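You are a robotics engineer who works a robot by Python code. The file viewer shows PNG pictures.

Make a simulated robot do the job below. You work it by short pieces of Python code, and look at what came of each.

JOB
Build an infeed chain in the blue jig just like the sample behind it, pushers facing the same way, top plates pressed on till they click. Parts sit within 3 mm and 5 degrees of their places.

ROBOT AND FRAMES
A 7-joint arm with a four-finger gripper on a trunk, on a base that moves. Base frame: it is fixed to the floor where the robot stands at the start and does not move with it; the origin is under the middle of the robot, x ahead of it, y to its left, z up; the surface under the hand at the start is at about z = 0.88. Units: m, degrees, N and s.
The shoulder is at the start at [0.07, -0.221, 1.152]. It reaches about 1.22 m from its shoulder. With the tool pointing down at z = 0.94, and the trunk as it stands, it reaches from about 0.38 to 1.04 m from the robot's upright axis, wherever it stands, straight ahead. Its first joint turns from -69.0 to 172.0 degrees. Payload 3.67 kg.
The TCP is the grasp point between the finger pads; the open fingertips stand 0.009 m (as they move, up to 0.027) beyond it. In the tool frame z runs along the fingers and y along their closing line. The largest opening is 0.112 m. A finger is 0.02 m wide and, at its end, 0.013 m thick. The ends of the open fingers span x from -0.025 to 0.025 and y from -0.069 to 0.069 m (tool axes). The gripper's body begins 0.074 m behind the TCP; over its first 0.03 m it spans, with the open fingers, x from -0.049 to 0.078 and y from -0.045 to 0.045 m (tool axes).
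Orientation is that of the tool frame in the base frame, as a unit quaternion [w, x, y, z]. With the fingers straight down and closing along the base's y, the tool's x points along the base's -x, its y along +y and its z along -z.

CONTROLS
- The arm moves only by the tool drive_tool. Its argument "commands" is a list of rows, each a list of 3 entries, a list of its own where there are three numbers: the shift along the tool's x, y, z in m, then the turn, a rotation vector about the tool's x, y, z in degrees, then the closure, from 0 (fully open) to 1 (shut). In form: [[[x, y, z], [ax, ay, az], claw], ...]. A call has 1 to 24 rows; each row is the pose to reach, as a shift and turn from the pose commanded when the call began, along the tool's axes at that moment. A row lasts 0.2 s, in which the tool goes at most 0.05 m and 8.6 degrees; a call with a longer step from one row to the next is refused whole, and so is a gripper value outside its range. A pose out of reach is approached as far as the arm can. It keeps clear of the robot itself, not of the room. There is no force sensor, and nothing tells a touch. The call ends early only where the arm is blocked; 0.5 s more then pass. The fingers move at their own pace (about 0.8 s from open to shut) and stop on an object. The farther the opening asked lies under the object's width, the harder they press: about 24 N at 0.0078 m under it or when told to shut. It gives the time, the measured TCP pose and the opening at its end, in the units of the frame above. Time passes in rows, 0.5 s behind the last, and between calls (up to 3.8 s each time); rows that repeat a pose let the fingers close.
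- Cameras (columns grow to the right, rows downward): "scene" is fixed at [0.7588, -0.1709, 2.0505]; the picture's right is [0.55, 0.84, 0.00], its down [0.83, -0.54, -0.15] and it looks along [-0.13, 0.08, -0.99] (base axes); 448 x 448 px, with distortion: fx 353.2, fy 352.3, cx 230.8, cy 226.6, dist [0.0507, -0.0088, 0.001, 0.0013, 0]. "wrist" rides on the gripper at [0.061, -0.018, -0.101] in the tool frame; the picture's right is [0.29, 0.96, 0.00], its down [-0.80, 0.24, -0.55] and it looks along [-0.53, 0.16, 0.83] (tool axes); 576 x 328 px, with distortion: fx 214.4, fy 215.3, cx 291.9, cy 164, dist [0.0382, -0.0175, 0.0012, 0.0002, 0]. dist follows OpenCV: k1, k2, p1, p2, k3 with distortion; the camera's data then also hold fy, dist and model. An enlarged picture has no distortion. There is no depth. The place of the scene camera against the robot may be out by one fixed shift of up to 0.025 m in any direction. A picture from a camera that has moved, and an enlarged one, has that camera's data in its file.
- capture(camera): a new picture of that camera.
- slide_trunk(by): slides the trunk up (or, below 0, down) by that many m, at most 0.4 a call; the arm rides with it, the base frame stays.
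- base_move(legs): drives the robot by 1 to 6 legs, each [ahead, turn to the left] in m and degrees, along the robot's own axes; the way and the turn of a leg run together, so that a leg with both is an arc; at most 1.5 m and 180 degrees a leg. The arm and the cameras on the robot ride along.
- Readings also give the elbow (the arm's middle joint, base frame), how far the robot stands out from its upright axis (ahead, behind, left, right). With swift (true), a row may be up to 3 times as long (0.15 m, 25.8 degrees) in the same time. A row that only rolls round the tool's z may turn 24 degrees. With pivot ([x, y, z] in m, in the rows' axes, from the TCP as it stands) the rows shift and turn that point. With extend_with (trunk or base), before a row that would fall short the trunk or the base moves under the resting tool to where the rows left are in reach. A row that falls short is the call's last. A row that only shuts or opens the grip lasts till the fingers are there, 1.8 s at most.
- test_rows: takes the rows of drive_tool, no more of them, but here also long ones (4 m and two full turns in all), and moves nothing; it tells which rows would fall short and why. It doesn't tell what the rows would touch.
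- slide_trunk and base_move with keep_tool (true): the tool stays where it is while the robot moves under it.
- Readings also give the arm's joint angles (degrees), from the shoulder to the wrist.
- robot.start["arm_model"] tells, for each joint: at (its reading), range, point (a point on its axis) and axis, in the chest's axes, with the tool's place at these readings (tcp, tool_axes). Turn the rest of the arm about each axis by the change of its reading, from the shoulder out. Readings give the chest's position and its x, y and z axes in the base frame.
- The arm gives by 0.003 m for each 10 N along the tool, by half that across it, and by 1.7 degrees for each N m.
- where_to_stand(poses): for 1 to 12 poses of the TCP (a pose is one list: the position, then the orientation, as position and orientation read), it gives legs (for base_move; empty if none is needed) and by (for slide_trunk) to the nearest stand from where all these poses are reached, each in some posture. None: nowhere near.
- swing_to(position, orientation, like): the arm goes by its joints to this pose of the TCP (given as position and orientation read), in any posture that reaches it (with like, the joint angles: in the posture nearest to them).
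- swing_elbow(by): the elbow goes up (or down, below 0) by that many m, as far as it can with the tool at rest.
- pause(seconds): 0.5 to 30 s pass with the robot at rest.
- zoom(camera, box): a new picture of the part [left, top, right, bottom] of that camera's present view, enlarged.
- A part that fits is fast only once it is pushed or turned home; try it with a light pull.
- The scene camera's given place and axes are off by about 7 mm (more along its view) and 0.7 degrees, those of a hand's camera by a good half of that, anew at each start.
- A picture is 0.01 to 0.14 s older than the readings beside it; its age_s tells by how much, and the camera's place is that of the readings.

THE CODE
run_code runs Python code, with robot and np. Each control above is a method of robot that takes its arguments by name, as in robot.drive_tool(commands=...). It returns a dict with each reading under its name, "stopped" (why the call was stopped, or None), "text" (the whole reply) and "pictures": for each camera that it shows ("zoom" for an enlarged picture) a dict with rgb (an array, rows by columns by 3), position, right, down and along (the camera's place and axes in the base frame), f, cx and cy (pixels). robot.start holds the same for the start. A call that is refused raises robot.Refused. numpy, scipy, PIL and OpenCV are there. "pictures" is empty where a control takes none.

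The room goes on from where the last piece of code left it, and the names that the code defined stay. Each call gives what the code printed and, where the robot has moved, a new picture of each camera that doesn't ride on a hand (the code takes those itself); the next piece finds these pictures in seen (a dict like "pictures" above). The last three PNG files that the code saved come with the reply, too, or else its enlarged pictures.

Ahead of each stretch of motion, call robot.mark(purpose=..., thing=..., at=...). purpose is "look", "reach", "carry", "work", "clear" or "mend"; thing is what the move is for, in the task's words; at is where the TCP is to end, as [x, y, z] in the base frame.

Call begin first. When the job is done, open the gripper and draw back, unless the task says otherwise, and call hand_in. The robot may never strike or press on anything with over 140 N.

Request:
begin()

```text
The code runs in /workdir/runs/start0.
time_s: 0.0
position: [0.6203, -0.1429, 1.2196]
orientation: [0.0, 0.0, 1.0, 0.0]
grip_width: 0.112
joint angles: [169.2, 3.8, 12.2, 111.1, -6.8, -59.3, 14.8]
elbow: [0.2051, -0.2461, 1.6564]
trunk travel left (down, up): [-0.6, 0.24]
robot x, y, heading: [-0.0016, 0.0016, 0.1]
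stands out: [0.681, 0.28, 0.3, 0.316]
chest position: [-0.001, -0.0002, 1.1515]
chest axes: [[1.0, 0.0, -0.0001], [0.0, 1.0, 0.0003], [0.0001, -0.0003, 1.0]]
at 0 s; pictures: scene
```

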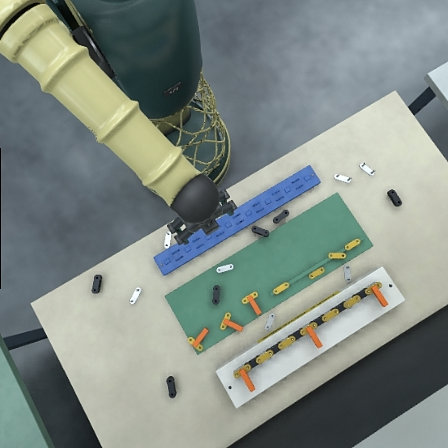

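```python
from PIL import Image
import cv2
print(robot.start.keys())
print(robot.start['arm_model'])
print({k:(v if k!='rgb' else v.shape) for k,v in robot.start['pictures']['scene'].items()})
def save(p,name):
    Image.fromarray(p['rgb']).save(name)
z=robot.zoom(camera='scene',box=[205,245,415,455-7])
print({k:(v if k!='rgb' else v.shape) for k,v in z['pictures']['zoom'].items()})
save(z['pictures']['zoom'],'a.png')
z=robot.zoom(camera='scene',box=[140,150,340,350]); save(z['pictures']['zoom'],'b.png')
w=robot.capture(camera='wrist'); save(w['pictures']['wrist'],'c.png')
print({k:(v if k!='rgb' else v.shape) for k,v in w['pictures']['wrist'].items()})
```

```text
dict_keys(['stopped', 'text', 'time_s', 'position', 'orientation', 'grip_width', 'joint angles', 'elbow', 'trunk travel left (down, up)', 'robot x, y, heading', 'stands out', 'chest position', 'chest axes', 'pictures', 'arm_model'])
{'at': [169.25, 3.77, 12.18, 111.14, -6.85, -59.27, 14.83], 'range': [[-66.0, 170.0], [-23.0, 147.0], [-147.0, 147.0], [2.0, 144.0], [-164.0, 164.0], [-115.0, 115.0], [-172.0, 172.0]], 'point': [[0.0699, -0.1359, 0.0001], [0.0699, -0.2212, 0.0002], [0.0989, -0.2314, 0.1531], [0.2018, -0.2475, 0.5038], [0.3485, -0.2132, 0.4565], [0.6197, -0.1414, 0.2898], [0.6198, -0.1415, 0.2348]], 'axis': [[0.0, -1.0, 0.0003], [0.9825, 0.0, -0.1864], [0.186, -0.0655, 0.9804], [-0.1952, 0.9754, 0.1022], [0.8311, 0.2199, -0.5109], [0.2559, -0.9667, 0.0003], [0.0002, -0.0003, -1.0]], 'slides': [False, False, False, False, False, False, False], 'tcp': [0.6198, -0.1415, 0.0683], 'tool_axes': [[-1.0, 0.0, -0.0002], [0.0, 1.0, -0.0003], [0.0002, -0.0003, -1.0]]}
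{'position': array([ 0.7588, -0.1709,  2.0505]), 'right': array([0.5457, 0.838 , 0.    ]), 'down': array([ 0.8284, -0.5395, -0.1505]), 'along': array([-0.1261,  0.0821, -0.9886]), 'f': 353.2, 'cx': 230.8, 'cy': 226.6, 'fy': 352.3, 'dist': array([ 0.0507, -0.0088,  0.001 ,  0.0013,  0.    ]), 'model': 'radial', 'age_s': 0.037, 'rgb': (448, 448, 3)}
{'position': array([ 0.7588, -0.1709,  2.0505]), 'right': array([0.5457, 0.838 , 0.    ]), 'down': array([ 0.8284, -0.5395, -0.1505]), 'along': array([-0.1261,  0.0821, -0.9886]), 'f': 763.4, 'cx': 55.7, 'cy': -30.9, 'age_s': 0.037, 'rgb': (448, 448, 3)}
{'position': array([ 0.5591, -0.1609,  1.3204]), 'right': array([-2.884e-01,  9.575e-01, -4.000e-04]), 'down': array([0.797 , 0.2403, 0.5542]), 'along': array([ 0.5308,  0.1594, -0.8324]), 'f': 214.4, 'cx': 291.9, 'cy': 164.0, 'fy': 215.3, 'dist': array([ 0.0382, -0.0175,  0.0012,  0.0002,  0.    ]), 'model': 'radial', 'age_s': 0.036, 'rgb': (328, 576, 3)}
at 0 s; pictures: a.png, b.png, c.png
```

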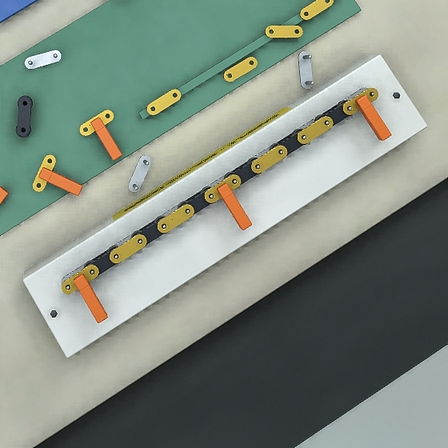

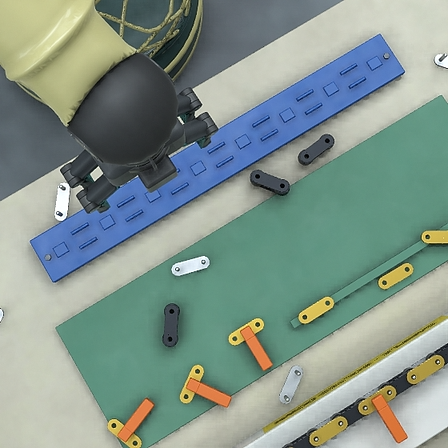

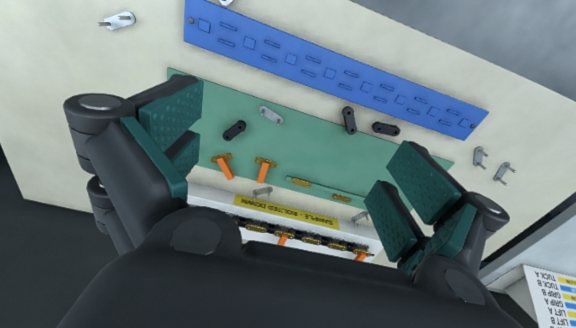

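```python
def zs(cam,box,name=None,scale=2):
    z=robot.zoom(camera=cam,box=box)['pictures']['zoom']
    if name:
        im=Image.fromarray(z['rgb']); im=im.resize((im.width*scale,im.height*scale),Image.LANCZOS); im.save(name)
    return z
zs('scene',[220,330,300,410],'a.png')
zs('scene',[280,290,360,370],'b.png')
zs('scene',[330,245,410,325],'c.png')
```

```text
at 0 s; pictures: a.png, b.png, c.png
```

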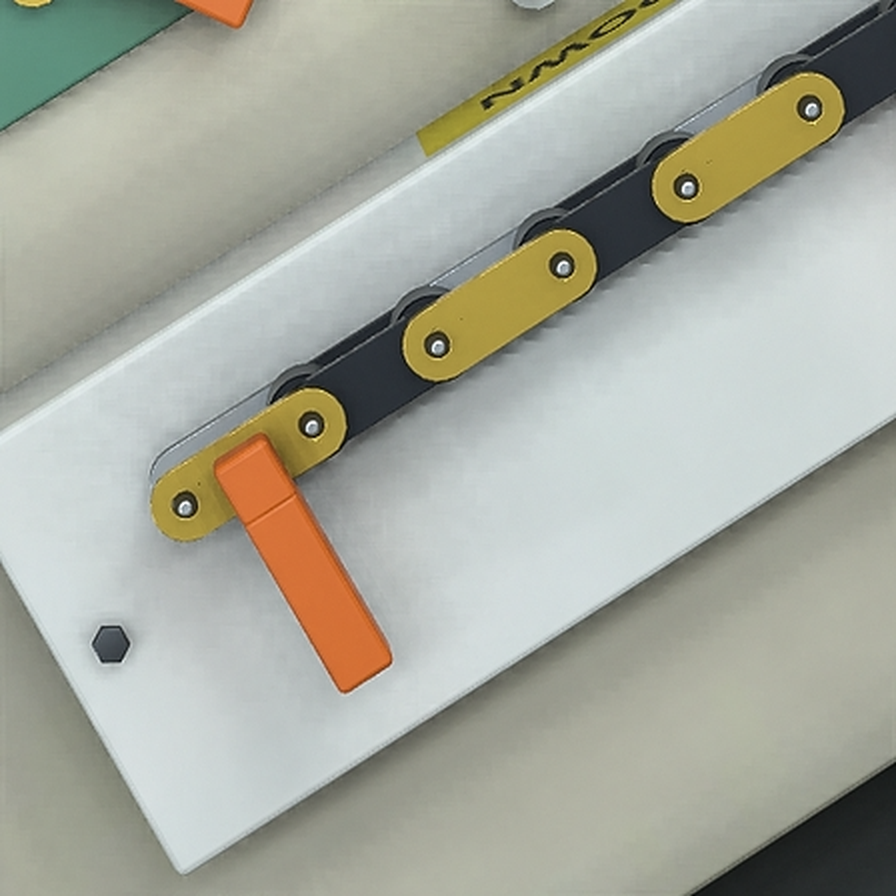

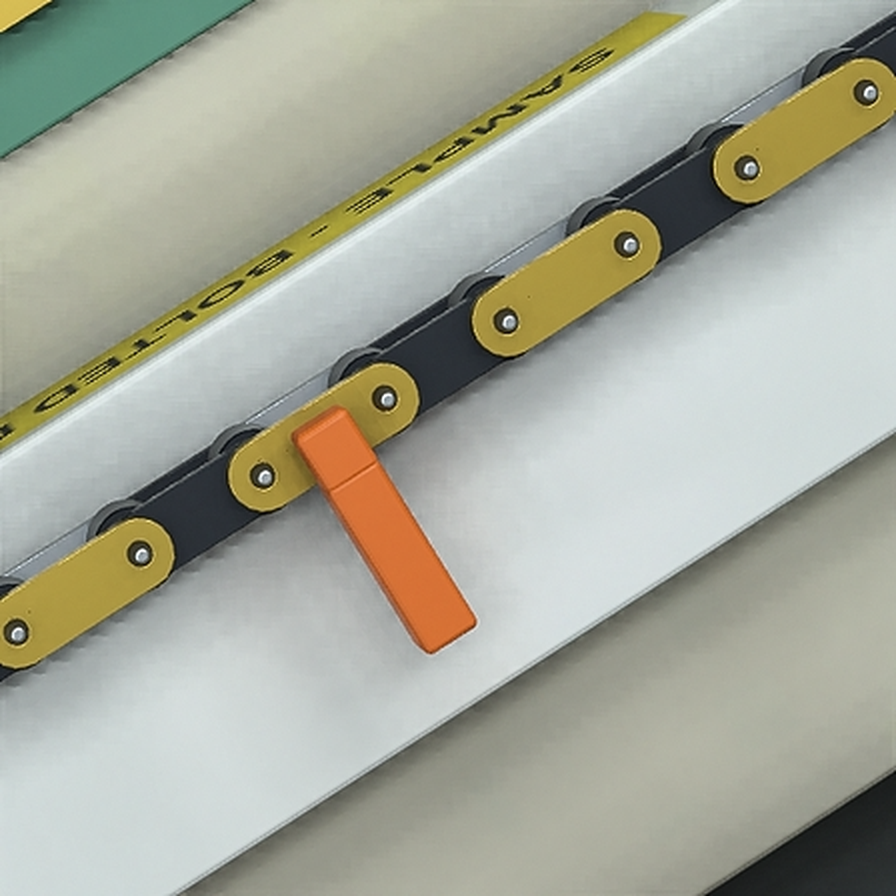

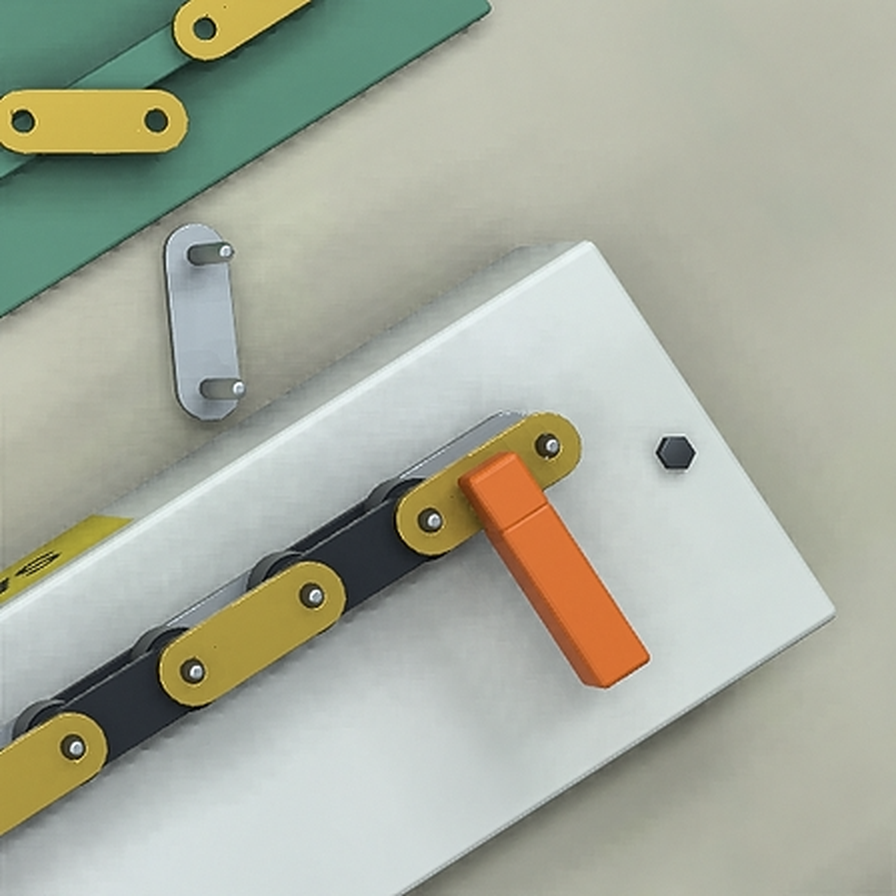

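```python
z=zs('wrist',[200,160,390,270],'a.png');print(z['rgb'].shape,z['f'])
zs('wrist',[180,0,340,110],'b.png')
zs('wrist',[370,80,530,190],'c.png')
```

```text
(326, 576, 3) 644.8
at 0 s; pictures: a.png, b.png, c.png
```

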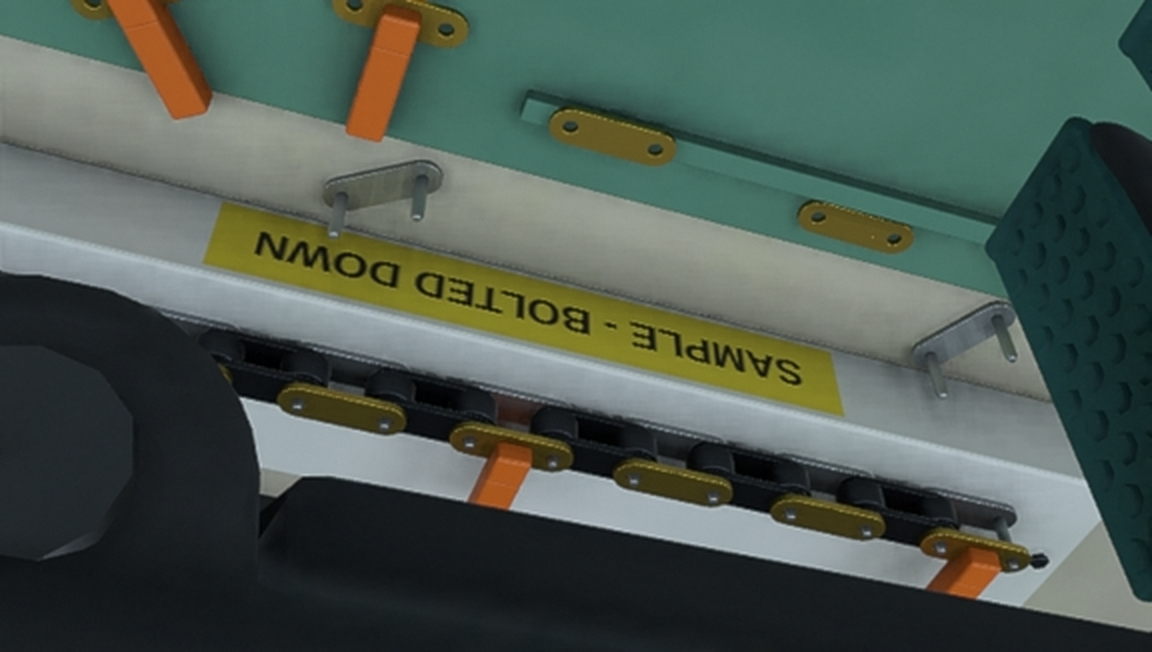

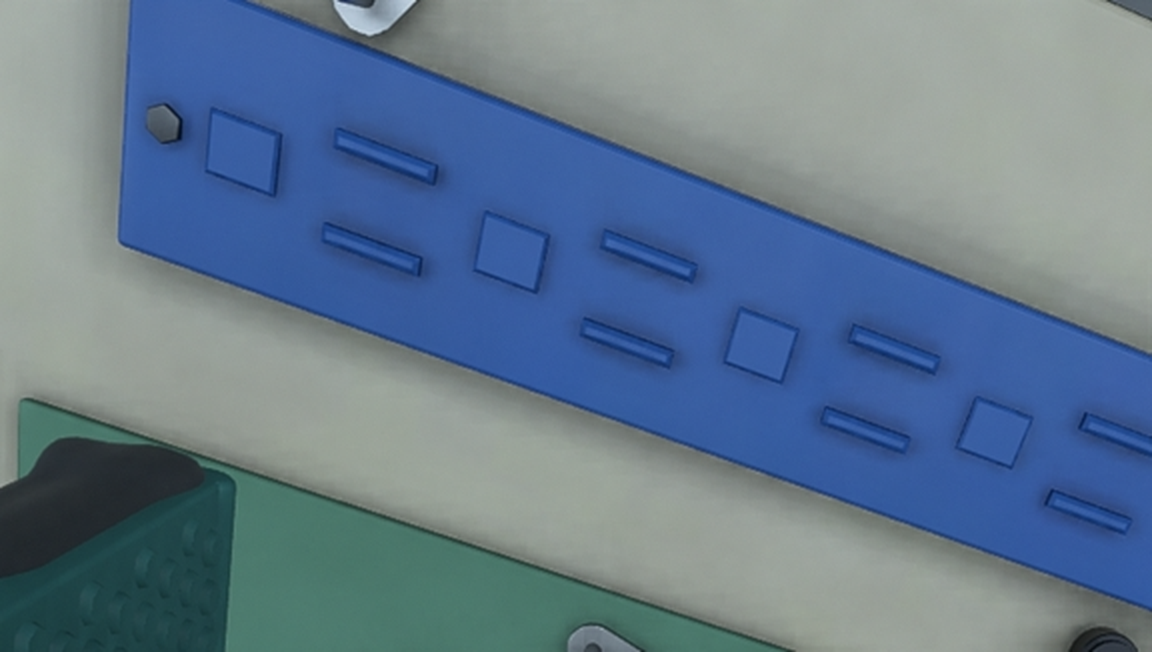

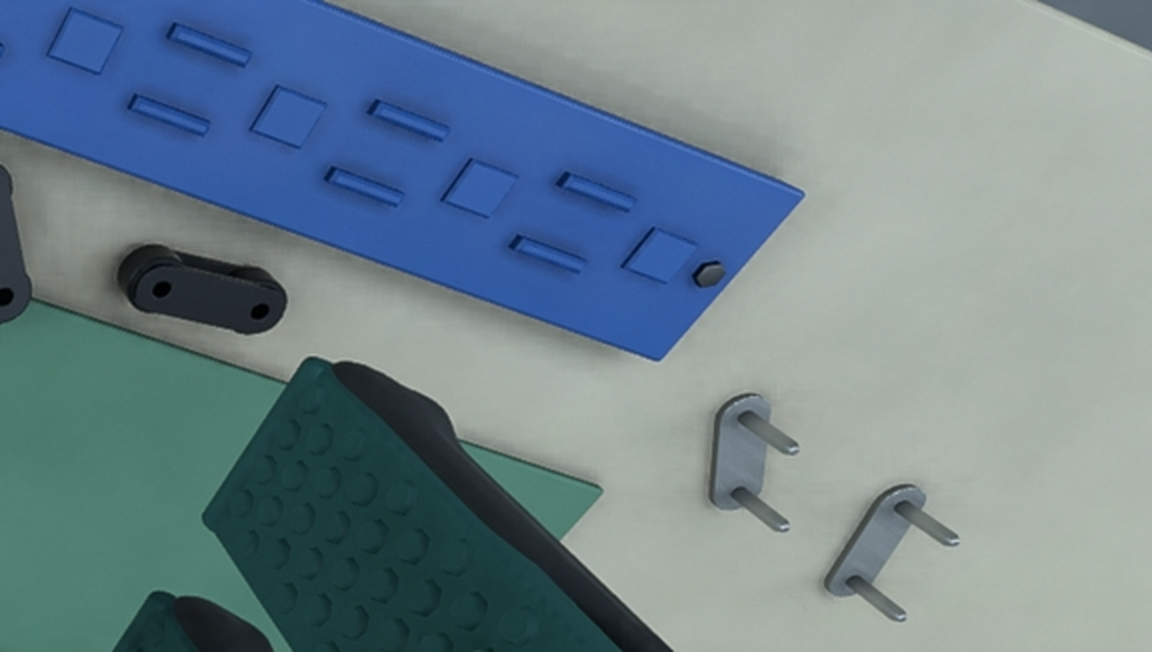

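```python
zs('scene',[262,235,337,310],'a.png')
zs('scene',[300,215,375,290],'b.png')
zs('scene',[185,280,265,360],'c.png')
```

```text
at 0 s; pictures: a.png, b.png, c.png
```

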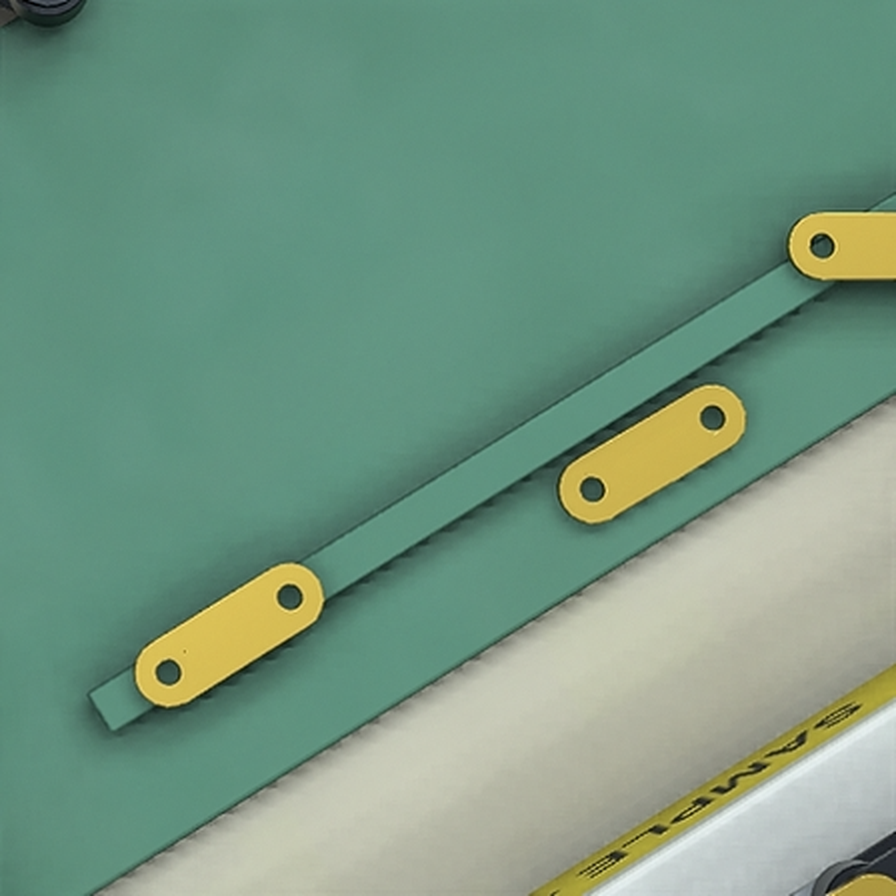

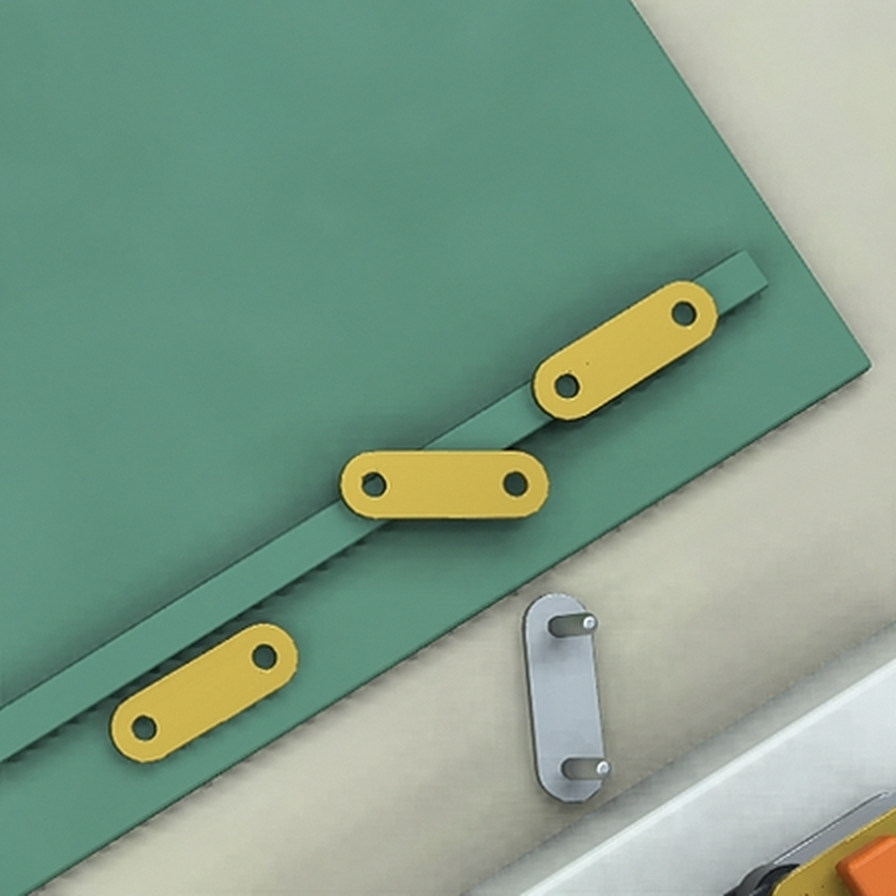

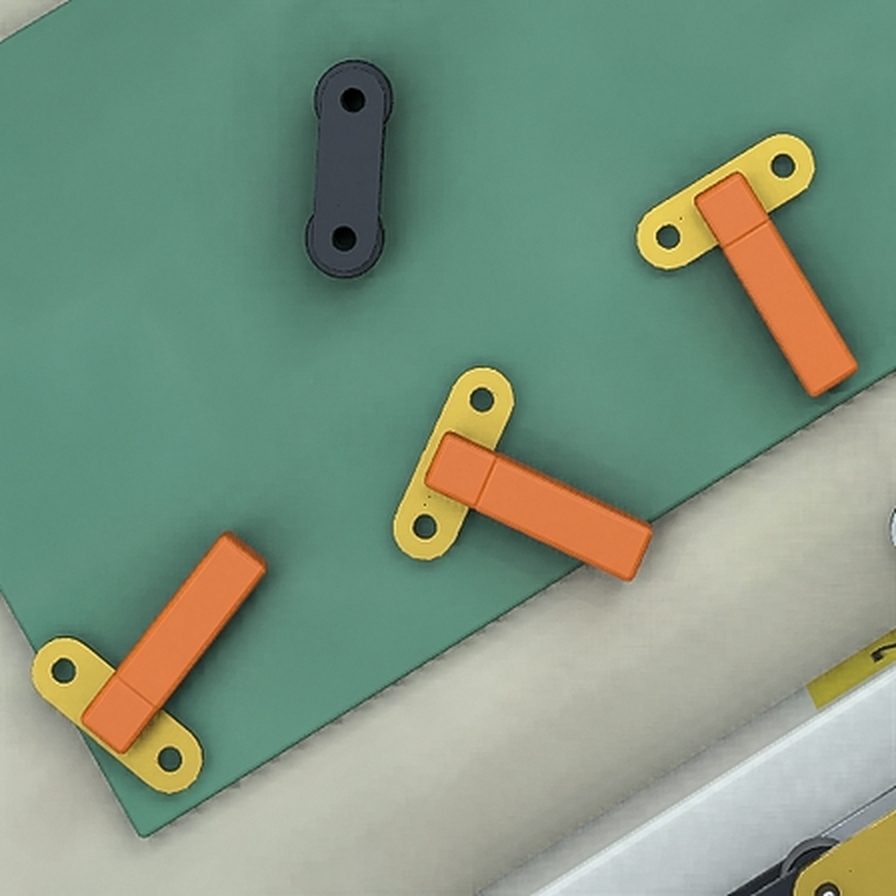

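```python
zs('wrist',[200,140,296,195],'a.png')
zs('wrist',[275,160,371,215],'b.png')
zs('wrist',[205,95,301,150],'c.png')
```

```text
at 0 s; pictures: a.png, b.png, c.png
```

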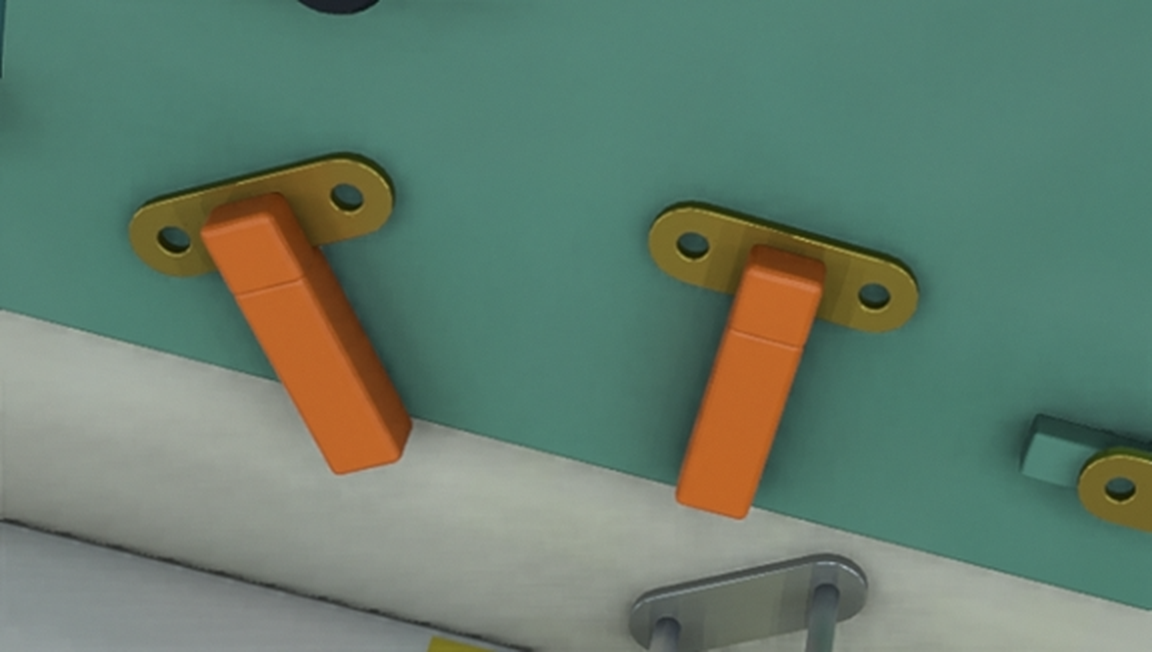

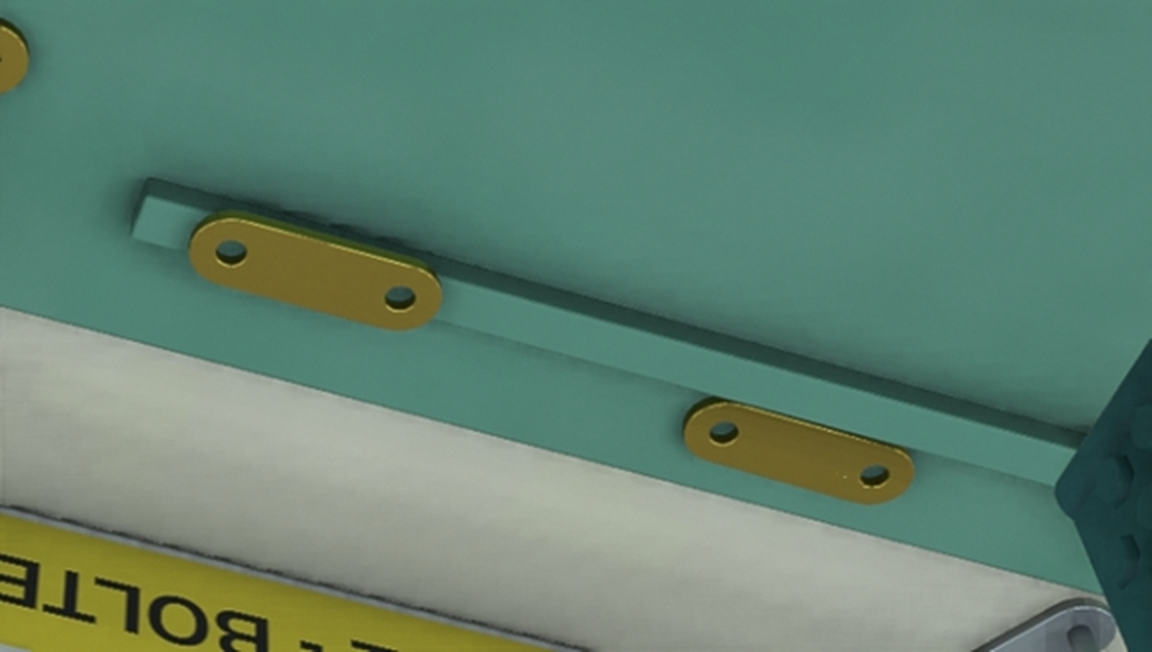

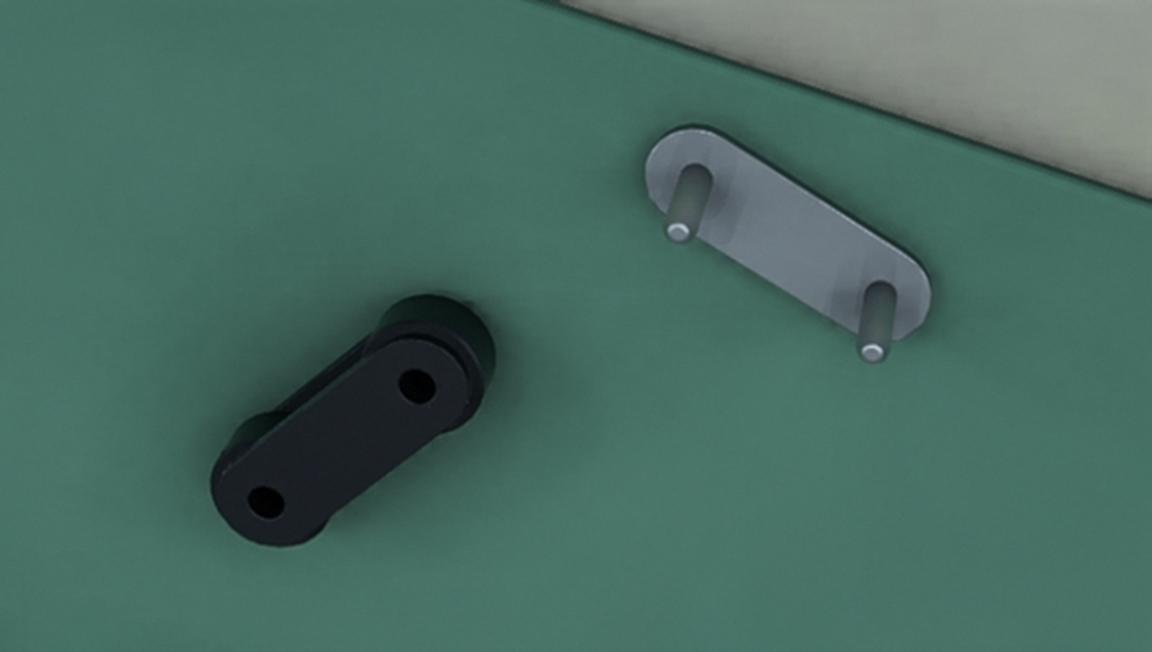

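```python
import time, pickle, os
from scipy.spatial.transform import Rotation as Rot
from scipy.optimize import least_squares
from scipy import ndimage as ndi
np.set_printoptions(precision=4,suppress=True,linewidth=160)
def camR(p):
    R=np.stack([p['right'],p['down'],p['along']],1)
    U,S,Vt=np.linalg.svd(R); return U@Vt
def mosaic(cam,box=None,Z=6):
    # undistorted sharp mosaic of camera view: returns dict with rgb,f,cx,cy,position,R
    W,H=(448,448) if cam=='scene' else (576,328)
    f0=353.2 if cam=='scene' else 214.4
    if box is None: box=[0,0,W,H]
    tw,th=W/Z,H/Z
    nx=max(1,int(np.ceil((box[2]-box[0]-tw)/(tw*0.85)))+1); ny=max(1,int(np.ceil((box[3]-box[1]-th)/(th*0.85)))+1)
    xs=np.linspace(box[0],max(box[0],box[2]-tw),nx); ys=np.linspace(box[1],max(box[1],box[3]-th),ny)
    tiles=[]
    for y in ys:
        for x in xs:
            x=min(x,W-tw); y=min(y,H-th)
            tiles.append(robot.zoom(camera=cam,box=[float(x),float(y),float(x+tw),float(y+th)])['pictures']['zoom'])
    F=f0*Z
    lo=np.min([[-t['cx']/t['f'],-t['cy']/t['f']] for t in tiles],0)
    hi=np.max([[(t['rgb'].shape[1]-t['cx'])/t['f'],(t['rgb'].shape[0]-t['cy'])/t['f']] for t in tiles],0)
    cx,cy=-lo*F; w,h=((hi-lo)*F).astype(int)
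    acc=np.zeros((h,w,3),np.float32); ws=np.zeros((h,w),np.float32)
    for t in tiles:
        s=F/t['f']; M=np.array([[s,0,cx-s*t['cx']],[0,s,cy-s*t['cy']]])
        hh,ww=t['rgb'].shape[:2]
        wt=(np.minimum.outer(np.minimum(np.arange(hh),np.arange(hh)[::-1]),np.minimum(np.arange(ww),np.arange(ww)[::-1])).astype(np.float32)+0.01)**2
        a=cv2.warpAffine(t['rgb'],M,(w,h),flags=cv2.INTER_CUBIC,borderMode=cv2.BORDER_REPLICATE).astype(np.float32); b=cv2.warpAffine(wt,M,(w,h))
        acc+=a*b[...,None]; ws+=b
    rgb=(acc/np.maximum(ws,1e-9)[...,None]).clip(0,255).astype(np.uint8)
    t=tiles[0]
    return dict(rgb=rgb,f=F,cx=cx,cy=cy,position=np.array(t['position']),R=camR(t),cam=cam,tiles=tiles)
t0=time.time()
S0=mosaic('scene',[70,140,420,420]); print(time.time()-t0,S0['rgb'].shape,len(S0['tiles']))
for t in S0['tiles'][:6]: print(t['f'],t['cx'],t['cy'],t['rgb'].shape)
Image.fromarray(S0['rgb']).save('a.png')
t0=time.time()
W0=mosaic('wrist'); print(time.time()-t0,W0['rgb'].shape,len(W0['tiles']))
for t in W0['tiles'][:6]: print(t['f'],t['cx'],t['cy'],t['rgb'].shape)
Image.fromarray(W0['rgb']).resize((W0['rgb'].shape[1]//2,W0['rgb'].shape[0]//2),Image.LANCZOS).save('b.png')
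r=robot.capture(camera='wrist'); print(r['text'])
```

```text
41.33030986785889 (1669, 2082, 3) 30
2122.9 960.9 519.4 (448, 448, 3)
2118.2 633.1 519.3 (448, 448, 3)
2118.2 304.0 519.3 (448, 448, 3)
2118.2 -25.6 519.3 (448, 448, 3)
2122.9 -353.5 519.4 (448, 448, 3)
2127.4 -678.9 519.1 (448, 448, 3)
99.27692413330078 (1990, 3509, 3) 49
1169.3 1622.6 910.0 (326, 576, 3)
1293.6 1261.3 972.5 (326, 576, 3)
1301.6 789.9 978.1 (326, 576, 3)
1298.4 311.3 977.9 (326, 576, 3)
1301.6 -167.1 978.1 (326, 576, 3)
1297.6 -640.3 973.6 (326, 576, 3)
taken
at 0 s; pictures: b.png
```

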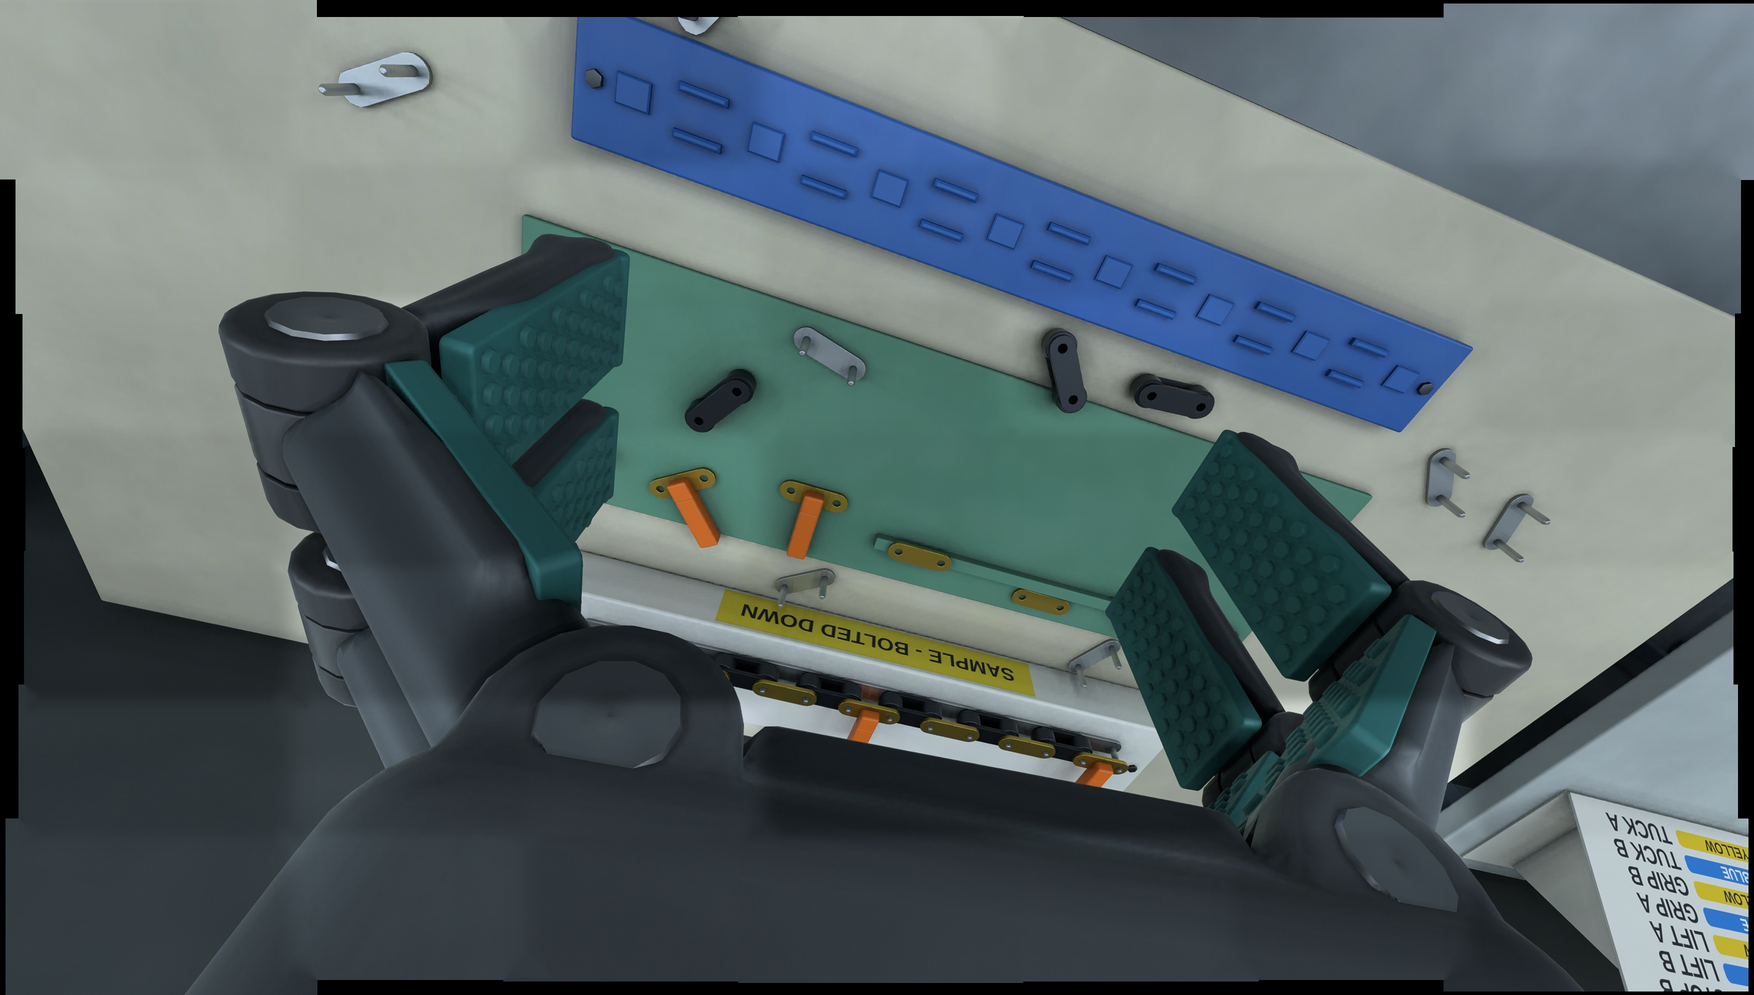

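View /workdir/runs/start0/a.png

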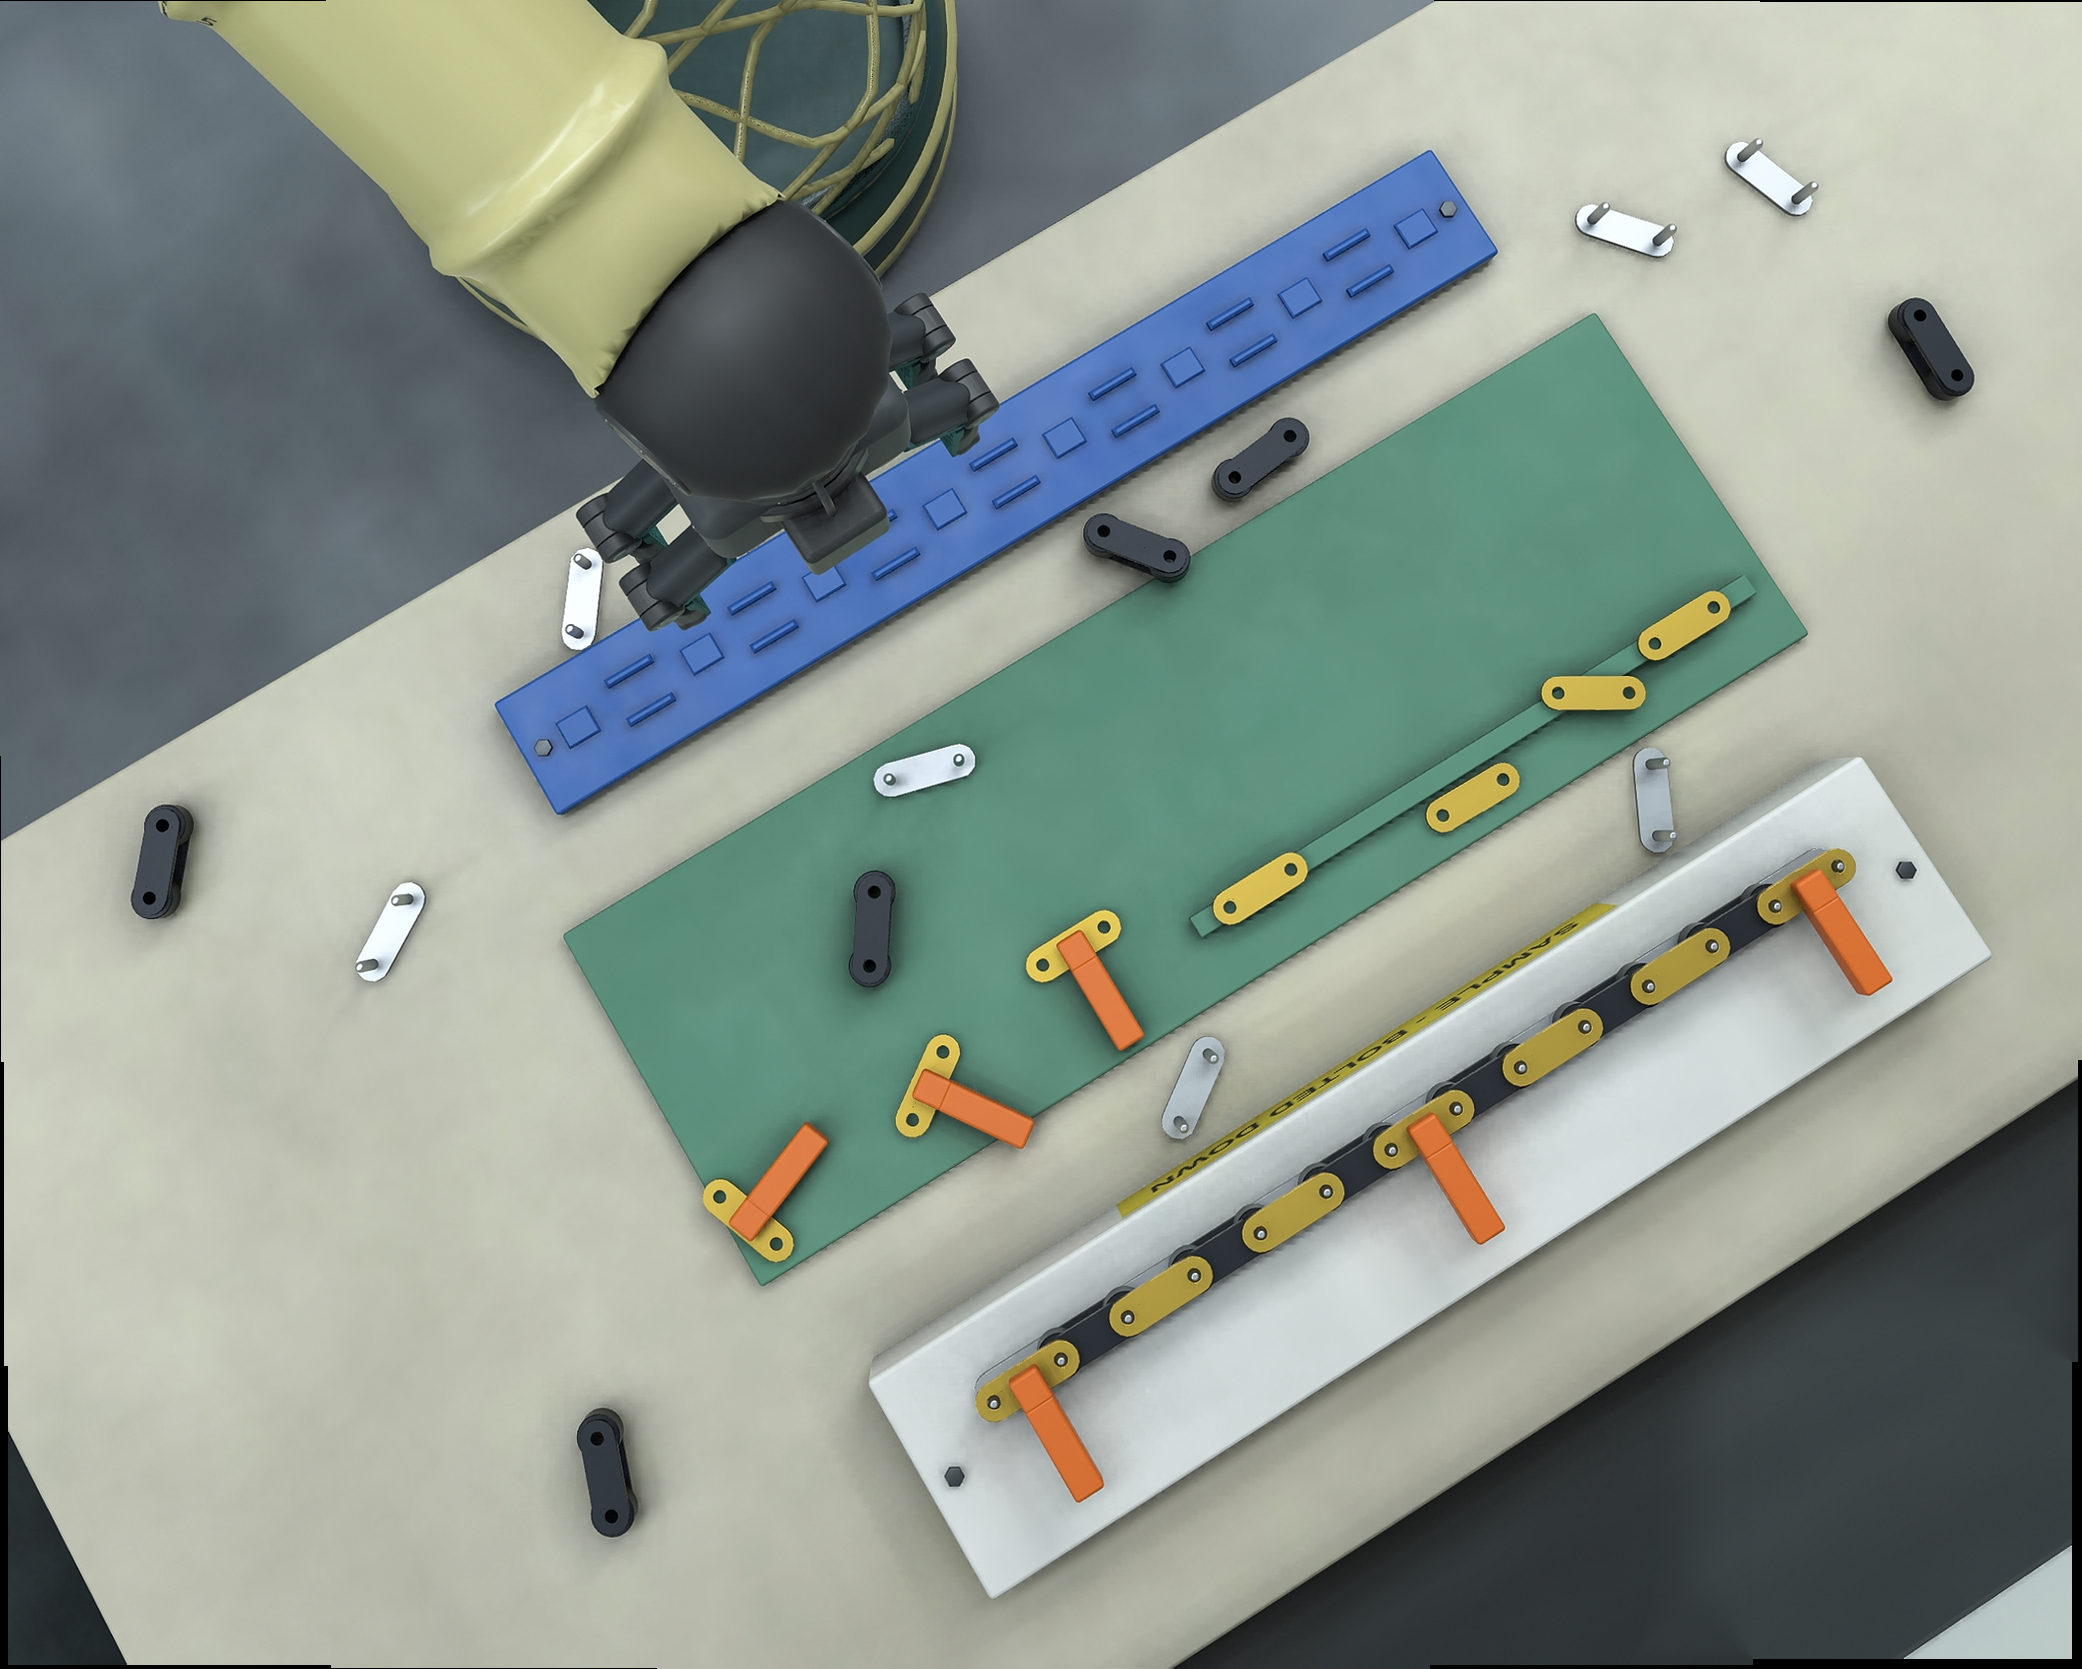

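```python
def proj(v,P):
    Q=(np.atleast_2d(P)-v['position'])@v['R']
    return np.stack([v['cx']+v['f']*Q[:,0]/Q[:,2], v['cy']+v['f']*Q[:,1]/Q[:,2]],1)
def ray(v,uv):
    uv=np.atleast_2d(uv).astype(float)
    d=np.stack([(uv[:,0]-v['cx'])/v['f'],(uv[:,1]-v['cy'])/v['f'],np.ones(len(uv))],1)@v['R'].T
    return d/np.linalg.norm(d,axis=1)[:,None]
def onz(v,uv,z):
    d=ray(v,uv); return v['position']+d*((z-v['position'][2])/d[:,2])[:,None]
def tri(vs,uvs):
    A=np.zeros((3,3));b=np.zeros(3)
    for v,uv in zip(vs,uvs):
        d=ray(v,uv)[0];M=np.eye(3)-np.outer(d,d);A+=M;b+=M@v['position']
    return np.linalg.solve(A,b)
def crops(v,pts,half=30,sc=5,ncol=6,name='a.png',labels=None,marks=None,gam=1.0):
    ims=[]
    for i,p in enumerate(pts):
        M=np.array([[sc,0,half*sc-sc*p[0]],[0,sc,half*sc-sc*p[1]]],float)
        im=cv2.warpAffine(v['rgb'],M,(2*half*sc,2*half*sc),flags=cv2.INTER_CUBIC)
        if gam!=1: im=(255*(im/255.)**gam).astype(np.uint8)
        c=half*sc
        cv2.drawMarker(im,(c,c),(255,0,0),cv2.MARKER_CROSS,9,1)
        cv2.putText(im,str(labels[i] if labels else i),(3,15),0,0.5,(255,0,255),1)
        ims.append(im)
    while len(ims)%ncol: ims.append(ims[0]*0)
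    Image.fromarray(np.vstack([np.hstack(ims[i:i+ncol]) for i in range(0,len(ims),ncol)])).save(name)
pairs={
'boltR':((543,747),(594,78)),'boltL':((1448,209),(1426,388)),
'k1a':((874,891),(738,391)),'k1b':((869,966),(700,419)),
'k2a':((1103,531),(1063,348)),'k2b':((1169,555),(1073,400)),
'k3a':((1234,477),(1151,396)),'k3b':((1289,436),(1200,407)),
'u2a':((912,1119),(660,489)),'u2b':((942,1052),(704,478)),
'u3a':((1042,965),(791,490)),'u3b':((1104,927),(837,503)),
't1a':((1229,907),(899,551)),'t1b':((1290,870),(941,562)),
't2a':((1442,815),(1021,596)),'t2b':((1503,779),(1059,607)),
'p3a':((888,779),(802,353)),'p3b':((958,760),(850,382)),
'p6a':((1605,206),(1466,475)),'p6b':((1672,226),(1461,513)),
'p7a':((1758,142),(1546,520)),'p7b':((1814,185),(1520,558)),
'p1a':((396,900),(384,70)),'p1b':((360,966),(323,90)),
'sboltL':((1906,870),(1133,768)),
's5':((1261,1234),(762,690)),'s6':((1327,1192),(805,699)),'s7':((1392,1150),(848,708)),'s8':((1457,1109),(889,717)),
's13':((1776,906),(1082,761)),'s14':((1840,866),(1118,769)),
'matA':((564,937),(524,215)),'matB':((1594,314),(1371,494)),
'jigA':((559,813),(573,137)),'jigB':((1431,151),(1472,348)),'jigC':((1497,252),(1400,431)),
}
for k,(a,b) in pairs.items():
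    b=np.array(b)*2+0.5
    P=tri([S0,W0],[a,b]); print(k,P,np.round(proj(S0,P)[0]-a,1),np.round(proj(W0,P)[0]-b,1))
```

```text
boltR [ 0.6014 -0.3229  0.9058] [20.  3.] [-32.6 -40.1]
boltL [0.6209 0.2429 0.9129] [ 1.1 10.8] [20.5 -9.9]
k1a [ 0.7565 -0.2153  0.925 ] [12.3 -5.7] [-20.8  -8. ]
k1b [ 0.788  -0.2384  0.9182] [13.3 -5.5] [-21.2  -8.6]
k2a [ 0.6639 -0.0189  0.9385] [-0.6  1.3] [ 2.5 -0.5]
k2b [0.6939 0.0029 0.938 ] [-0.9  2.1] [ 3.9 -0.7]
k3a [0.6786 0.056  0.9289] [-1.4  5.1] [ 9.  -2.6]
k3b [0.6766 0.0939 0.9257] [-1.2  6.5] [11.2 -3.7]
u2a [ 0.8673 -0.2633  0.9009] [13.3 -5.3] [-19.1  -7.2]
u2b [ 0.8464 -0.2314  0.9028] [12.4 -5.9] [-18.6  -6.4]
u3a [ 0.8363 -0.1641  0.9065] [ 8.7 -5.9] [-14.2  -3.4]
u3b [ 0.8373 -0.1266  0.9078] [ 6.7 -5.5] [-11.7  -2.1]
t1a [ 0.8639 -0.0671  0.914 ] [ 4.3 -4.6] [-8.2 -0.8]
t1b [ 0.8657 -0.03    0.9129] [ 2.9 -3.6] [-6.1 -0.3]
t2a [0.8877 0.0536 0.904 ] [ 0.2 -0.4] [-0.5  0. ]
t2b [0.8902 0.0916 0.9032] [-0.4  0.8] [ 1.2 -0.1]
p3a [ 0.7116 -0.1786  0.9436] [ 9.8 -5.8] [-18.8  -6. ]
p3b [ 0.7225 -0.1442  0.9423] [ 6.8 -5.3] [-14.  -3.]
p6a [0.6676 0.3135 0.9204] [ 0.9 11.1] [20.1 -7.8]
p6b [0.697  0.3385 0.9183] [ 0.5 11.4] [19.9 -6.9]
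p7a [0.6839 0.4081 0.9165] [ 1.2 11.1] [20.2 -7.1]
p7b [0.7204 0.4197 0.916 ] [ 0.7 10.4] [18.  -5.6]
p1a [ 0.6292 -0.4321  0.9032] [20.3  6.6] [-37.9 -46. ]
p1b [ 0.6486 -0.4658  0.9029] [20.8  6.9] [-40.6 -45.5]
sboltL [1.0383 0.2317 0.9381] [-0.2  0.4] [ 0.5 -0. ]
s5 [ 1.0002 -0.1461  0.9625] [ 7.5 -5.6] [-11.  -2.]
s6 [ 1.0013 -0.1084  0.9623] [ 5.6 -4.7] [-8.6 -1.3]
s7 [ 1.0022 -0.0703  0.9623] [ 4.7 -4.5] [-7.5 -0.9]
s8 [ 1.0037 -0.0327  0.9622] [ 3.3 -3.6] [-5.6 -0.5]
s13 [1.0107 0.1565 0.9631] [-0.5  1. ] [ 1.3 -0. ]
s14 [1.0128 0.1952 0.9624] [-1.   2.2] [ 2.8 -0. ]
matA [ 0.6909 -0.3687  0.888 ] [19.5  1. ] [-31.  -27.5]
matB [0.7116 0.2825 0.8966] [-0.2  8.5] [13.8 -4.8]
jigA [ 0.6349 -0.3346  0.9021] [19.4  1.8] [-31.6 -33.4]
jigB [0.5884 0.2561 0.9082] [ 2.1 11.8] [ 23.6 -12.8]
jigC [0.6549 0.2529 0.9091] [ 0.5 10. ] [17.8 -7.5]
at 0 s; pictures: none, as the robot has not moved
```

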